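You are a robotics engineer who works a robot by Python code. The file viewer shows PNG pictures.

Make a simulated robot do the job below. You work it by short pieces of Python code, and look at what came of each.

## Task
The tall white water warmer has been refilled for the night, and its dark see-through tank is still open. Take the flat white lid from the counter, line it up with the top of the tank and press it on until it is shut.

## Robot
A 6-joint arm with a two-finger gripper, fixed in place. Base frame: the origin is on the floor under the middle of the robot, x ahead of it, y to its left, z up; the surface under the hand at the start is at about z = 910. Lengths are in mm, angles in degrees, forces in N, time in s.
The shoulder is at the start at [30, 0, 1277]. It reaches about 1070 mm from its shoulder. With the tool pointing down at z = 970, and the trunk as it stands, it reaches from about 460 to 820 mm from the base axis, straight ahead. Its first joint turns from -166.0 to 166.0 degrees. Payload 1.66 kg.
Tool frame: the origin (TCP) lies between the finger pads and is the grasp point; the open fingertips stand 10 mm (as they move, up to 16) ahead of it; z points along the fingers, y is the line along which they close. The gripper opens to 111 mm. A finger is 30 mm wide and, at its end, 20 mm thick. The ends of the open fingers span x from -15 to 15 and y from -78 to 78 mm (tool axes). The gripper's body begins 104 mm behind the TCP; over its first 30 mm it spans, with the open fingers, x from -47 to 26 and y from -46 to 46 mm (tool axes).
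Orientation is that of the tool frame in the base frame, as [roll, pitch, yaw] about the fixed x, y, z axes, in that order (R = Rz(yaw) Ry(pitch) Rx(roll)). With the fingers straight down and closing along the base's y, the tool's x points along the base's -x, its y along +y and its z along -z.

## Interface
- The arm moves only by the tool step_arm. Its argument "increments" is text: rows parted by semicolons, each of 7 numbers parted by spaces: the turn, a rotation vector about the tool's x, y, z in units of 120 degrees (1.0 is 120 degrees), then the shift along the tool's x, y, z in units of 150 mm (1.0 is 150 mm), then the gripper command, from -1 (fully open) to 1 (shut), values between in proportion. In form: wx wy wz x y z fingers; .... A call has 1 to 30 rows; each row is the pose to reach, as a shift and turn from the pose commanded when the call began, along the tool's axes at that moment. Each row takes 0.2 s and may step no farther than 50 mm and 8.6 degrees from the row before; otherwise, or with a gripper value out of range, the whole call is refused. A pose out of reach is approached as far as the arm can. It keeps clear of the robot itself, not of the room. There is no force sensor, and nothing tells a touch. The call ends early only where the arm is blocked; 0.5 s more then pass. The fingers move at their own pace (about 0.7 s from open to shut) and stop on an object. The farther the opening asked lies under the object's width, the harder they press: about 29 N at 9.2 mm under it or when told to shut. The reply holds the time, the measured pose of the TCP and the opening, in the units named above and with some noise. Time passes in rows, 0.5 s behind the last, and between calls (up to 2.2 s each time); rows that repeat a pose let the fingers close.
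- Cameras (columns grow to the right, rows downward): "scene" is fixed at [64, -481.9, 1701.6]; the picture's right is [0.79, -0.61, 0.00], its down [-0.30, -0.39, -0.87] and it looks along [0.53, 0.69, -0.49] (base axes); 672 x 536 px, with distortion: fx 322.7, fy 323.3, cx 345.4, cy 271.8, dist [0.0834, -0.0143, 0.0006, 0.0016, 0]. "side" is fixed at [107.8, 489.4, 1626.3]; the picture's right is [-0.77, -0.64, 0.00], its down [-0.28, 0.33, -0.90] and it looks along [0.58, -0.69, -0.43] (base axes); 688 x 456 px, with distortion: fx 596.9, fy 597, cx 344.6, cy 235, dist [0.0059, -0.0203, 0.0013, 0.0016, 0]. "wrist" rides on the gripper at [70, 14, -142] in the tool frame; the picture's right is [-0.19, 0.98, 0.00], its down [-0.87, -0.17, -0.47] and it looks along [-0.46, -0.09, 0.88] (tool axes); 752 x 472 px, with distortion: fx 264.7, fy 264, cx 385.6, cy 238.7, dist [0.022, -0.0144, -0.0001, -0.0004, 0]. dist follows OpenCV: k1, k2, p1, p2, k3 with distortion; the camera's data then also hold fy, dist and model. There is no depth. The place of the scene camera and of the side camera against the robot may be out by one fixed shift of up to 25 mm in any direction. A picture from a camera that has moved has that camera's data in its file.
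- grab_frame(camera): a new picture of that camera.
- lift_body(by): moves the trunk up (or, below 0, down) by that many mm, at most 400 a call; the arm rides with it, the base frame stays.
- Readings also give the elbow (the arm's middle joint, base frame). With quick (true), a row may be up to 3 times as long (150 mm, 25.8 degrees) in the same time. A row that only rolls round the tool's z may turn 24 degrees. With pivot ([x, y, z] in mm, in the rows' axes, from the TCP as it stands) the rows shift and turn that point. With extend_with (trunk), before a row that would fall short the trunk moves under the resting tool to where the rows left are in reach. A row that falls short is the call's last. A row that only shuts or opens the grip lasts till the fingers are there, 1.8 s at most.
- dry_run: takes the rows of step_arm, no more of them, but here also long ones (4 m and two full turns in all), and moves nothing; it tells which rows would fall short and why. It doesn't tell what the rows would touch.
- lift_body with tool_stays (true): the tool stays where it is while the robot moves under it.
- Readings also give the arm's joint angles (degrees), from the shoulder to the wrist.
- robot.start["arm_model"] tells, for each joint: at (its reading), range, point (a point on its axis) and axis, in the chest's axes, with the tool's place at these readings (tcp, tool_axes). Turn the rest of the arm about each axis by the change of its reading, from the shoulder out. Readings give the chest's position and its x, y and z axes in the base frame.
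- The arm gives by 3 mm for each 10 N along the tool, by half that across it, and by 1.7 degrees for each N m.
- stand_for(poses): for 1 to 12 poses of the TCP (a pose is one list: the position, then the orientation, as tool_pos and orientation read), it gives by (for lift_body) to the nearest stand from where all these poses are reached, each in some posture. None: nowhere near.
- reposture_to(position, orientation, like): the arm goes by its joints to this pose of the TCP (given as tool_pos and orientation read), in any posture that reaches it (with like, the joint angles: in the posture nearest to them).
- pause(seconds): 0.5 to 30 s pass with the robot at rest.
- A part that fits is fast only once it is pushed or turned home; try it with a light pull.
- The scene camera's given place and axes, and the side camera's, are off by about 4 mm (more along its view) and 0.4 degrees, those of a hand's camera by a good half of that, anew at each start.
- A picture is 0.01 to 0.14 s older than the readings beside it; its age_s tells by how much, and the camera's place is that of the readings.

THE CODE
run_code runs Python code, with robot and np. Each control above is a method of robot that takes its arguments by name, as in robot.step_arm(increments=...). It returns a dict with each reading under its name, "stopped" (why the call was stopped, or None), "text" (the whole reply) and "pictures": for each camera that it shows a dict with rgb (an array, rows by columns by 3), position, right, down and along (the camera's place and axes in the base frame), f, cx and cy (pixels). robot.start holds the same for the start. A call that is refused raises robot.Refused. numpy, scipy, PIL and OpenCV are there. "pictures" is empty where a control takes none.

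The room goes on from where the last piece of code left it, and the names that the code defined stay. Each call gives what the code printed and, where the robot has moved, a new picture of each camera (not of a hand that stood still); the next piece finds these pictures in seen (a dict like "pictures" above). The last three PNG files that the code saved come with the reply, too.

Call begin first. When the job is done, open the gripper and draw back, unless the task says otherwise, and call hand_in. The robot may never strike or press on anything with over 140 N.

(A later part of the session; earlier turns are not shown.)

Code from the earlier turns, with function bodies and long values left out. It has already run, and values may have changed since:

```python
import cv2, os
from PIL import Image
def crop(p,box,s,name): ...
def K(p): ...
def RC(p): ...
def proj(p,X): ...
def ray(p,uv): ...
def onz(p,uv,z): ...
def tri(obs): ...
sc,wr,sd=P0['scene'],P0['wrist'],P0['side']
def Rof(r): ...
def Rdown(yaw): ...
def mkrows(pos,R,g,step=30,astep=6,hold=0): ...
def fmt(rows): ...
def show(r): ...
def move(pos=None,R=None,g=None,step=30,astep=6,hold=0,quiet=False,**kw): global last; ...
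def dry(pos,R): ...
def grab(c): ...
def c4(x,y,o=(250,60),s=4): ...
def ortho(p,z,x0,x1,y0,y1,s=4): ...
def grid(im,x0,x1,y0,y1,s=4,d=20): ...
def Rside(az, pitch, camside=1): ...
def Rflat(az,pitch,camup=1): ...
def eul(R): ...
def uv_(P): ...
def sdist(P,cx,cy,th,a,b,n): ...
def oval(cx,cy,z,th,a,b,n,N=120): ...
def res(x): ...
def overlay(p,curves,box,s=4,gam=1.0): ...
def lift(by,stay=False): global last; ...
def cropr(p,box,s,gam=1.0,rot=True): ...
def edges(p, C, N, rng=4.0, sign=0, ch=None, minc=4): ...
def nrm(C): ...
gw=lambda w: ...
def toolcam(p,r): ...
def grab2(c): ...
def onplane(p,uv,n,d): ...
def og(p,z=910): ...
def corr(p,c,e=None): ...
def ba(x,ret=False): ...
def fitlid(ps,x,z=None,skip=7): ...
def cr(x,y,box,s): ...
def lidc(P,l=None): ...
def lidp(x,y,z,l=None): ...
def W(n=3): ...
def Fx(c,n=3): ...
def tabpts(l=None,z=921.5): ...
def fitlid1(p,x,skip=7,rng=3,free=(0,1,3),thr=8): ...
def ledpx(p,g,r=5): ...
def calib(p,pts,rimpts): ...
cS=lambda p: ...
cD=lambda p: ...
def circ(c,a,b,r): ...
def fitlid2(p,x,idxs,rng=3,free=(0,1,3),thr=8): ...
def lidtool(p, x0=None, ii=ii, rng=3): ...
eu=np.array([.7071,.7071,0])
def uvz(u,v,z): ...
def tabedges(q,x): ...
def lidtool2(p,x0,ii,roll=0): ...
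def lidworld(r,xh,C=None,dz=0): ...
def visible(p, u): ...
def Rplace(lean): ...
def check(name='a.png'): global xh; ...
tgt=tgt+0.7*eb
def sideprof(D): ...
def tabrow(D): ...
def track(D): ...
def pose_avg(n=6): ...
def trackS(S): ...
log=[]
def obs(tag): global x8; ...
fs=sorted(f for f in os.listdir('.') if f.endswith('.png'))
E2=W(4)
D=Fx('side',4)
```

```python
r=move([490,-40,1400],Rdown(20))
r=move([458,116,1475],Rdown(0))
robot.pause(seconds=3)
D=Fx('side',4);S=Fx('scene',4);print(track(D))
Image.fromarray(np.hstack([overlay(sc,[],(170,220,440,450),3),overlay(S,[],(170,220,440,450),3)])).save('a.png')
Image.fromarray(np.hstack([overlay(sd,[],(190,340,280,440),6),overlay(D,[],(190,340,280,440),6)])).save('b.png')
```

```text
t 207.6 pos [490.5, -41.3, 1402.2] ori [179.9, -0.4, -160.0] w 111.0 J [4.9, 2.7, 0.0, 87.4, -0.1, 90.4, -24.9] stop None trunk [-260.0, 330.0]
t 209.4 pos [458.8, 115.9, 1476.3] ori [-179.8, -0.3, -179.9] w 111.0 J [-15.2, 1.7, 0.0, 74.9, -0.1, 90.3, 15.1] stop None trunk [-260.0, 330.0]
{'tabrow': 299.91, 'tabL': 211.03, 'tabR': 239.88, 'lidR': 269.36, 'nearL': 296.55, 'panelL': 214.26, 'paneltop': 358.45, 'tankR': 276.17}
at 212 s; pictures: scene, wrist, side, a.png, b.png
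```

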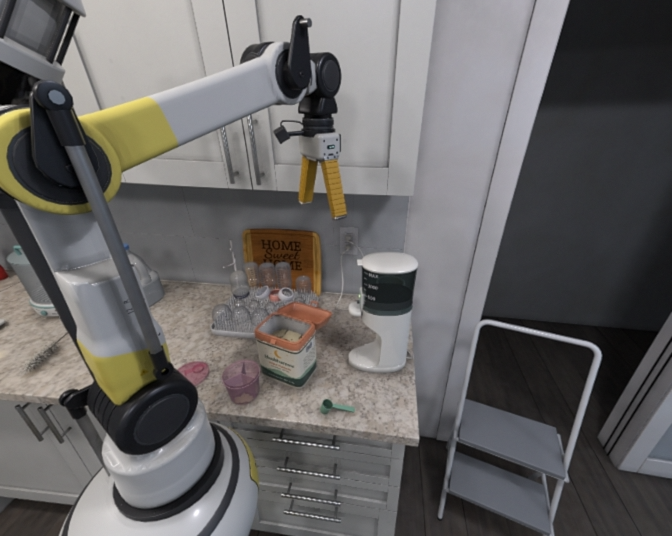

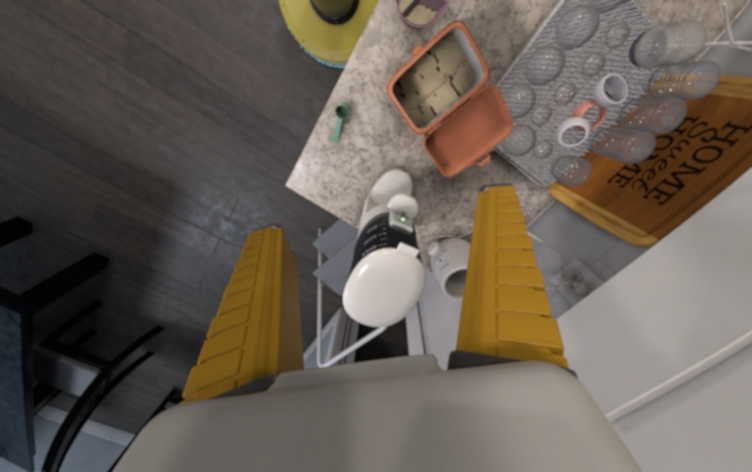

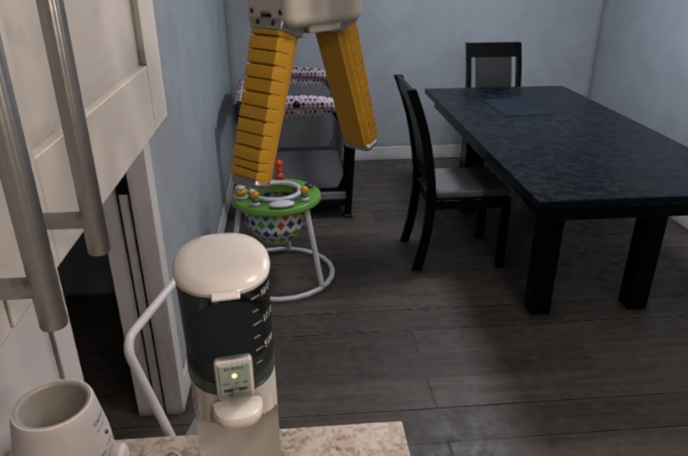

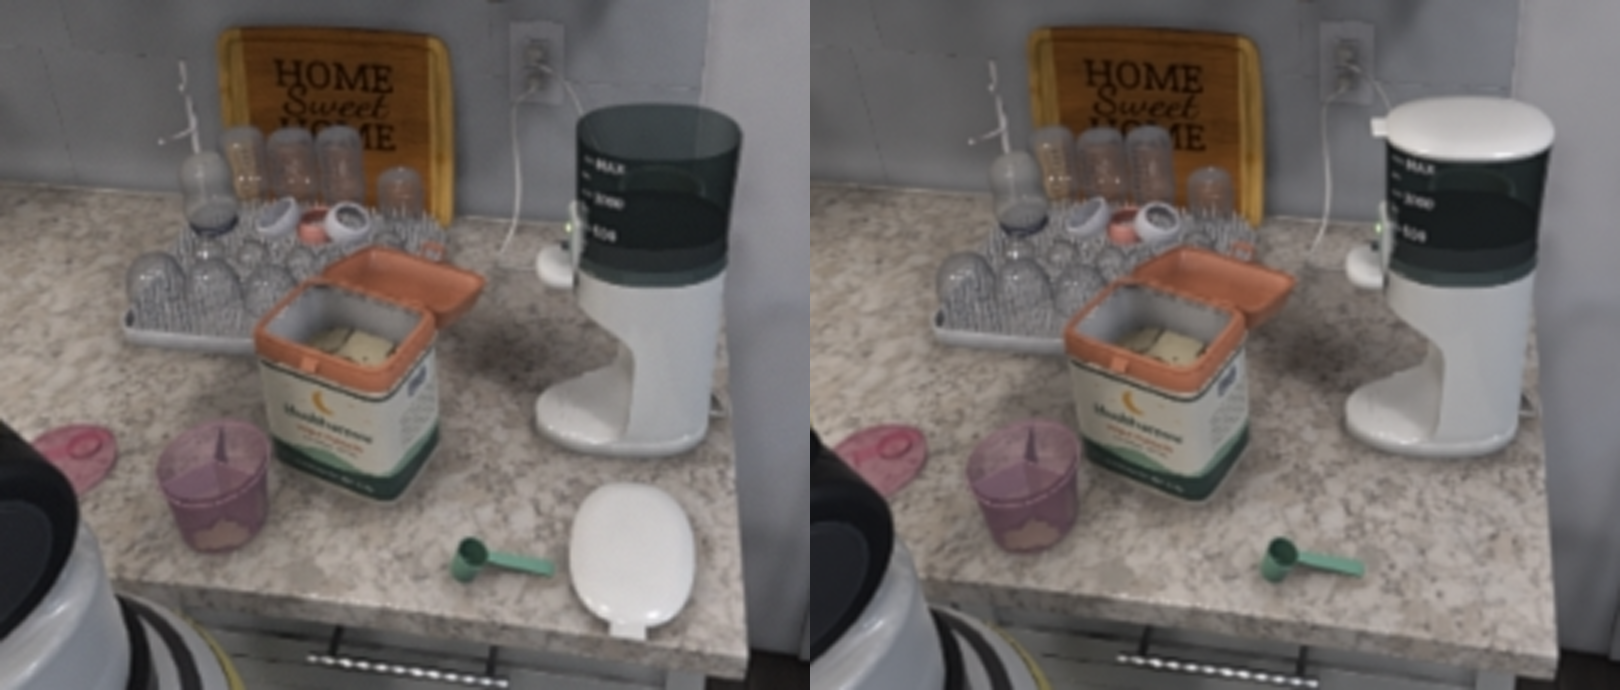

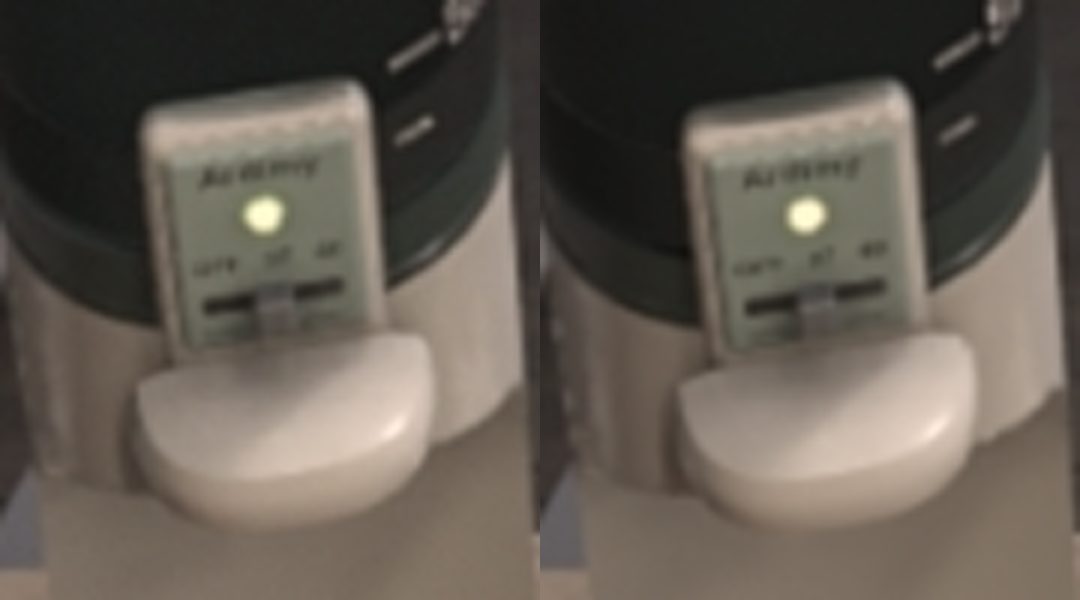

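Request:
hand_in()

```text
Handed in.
```

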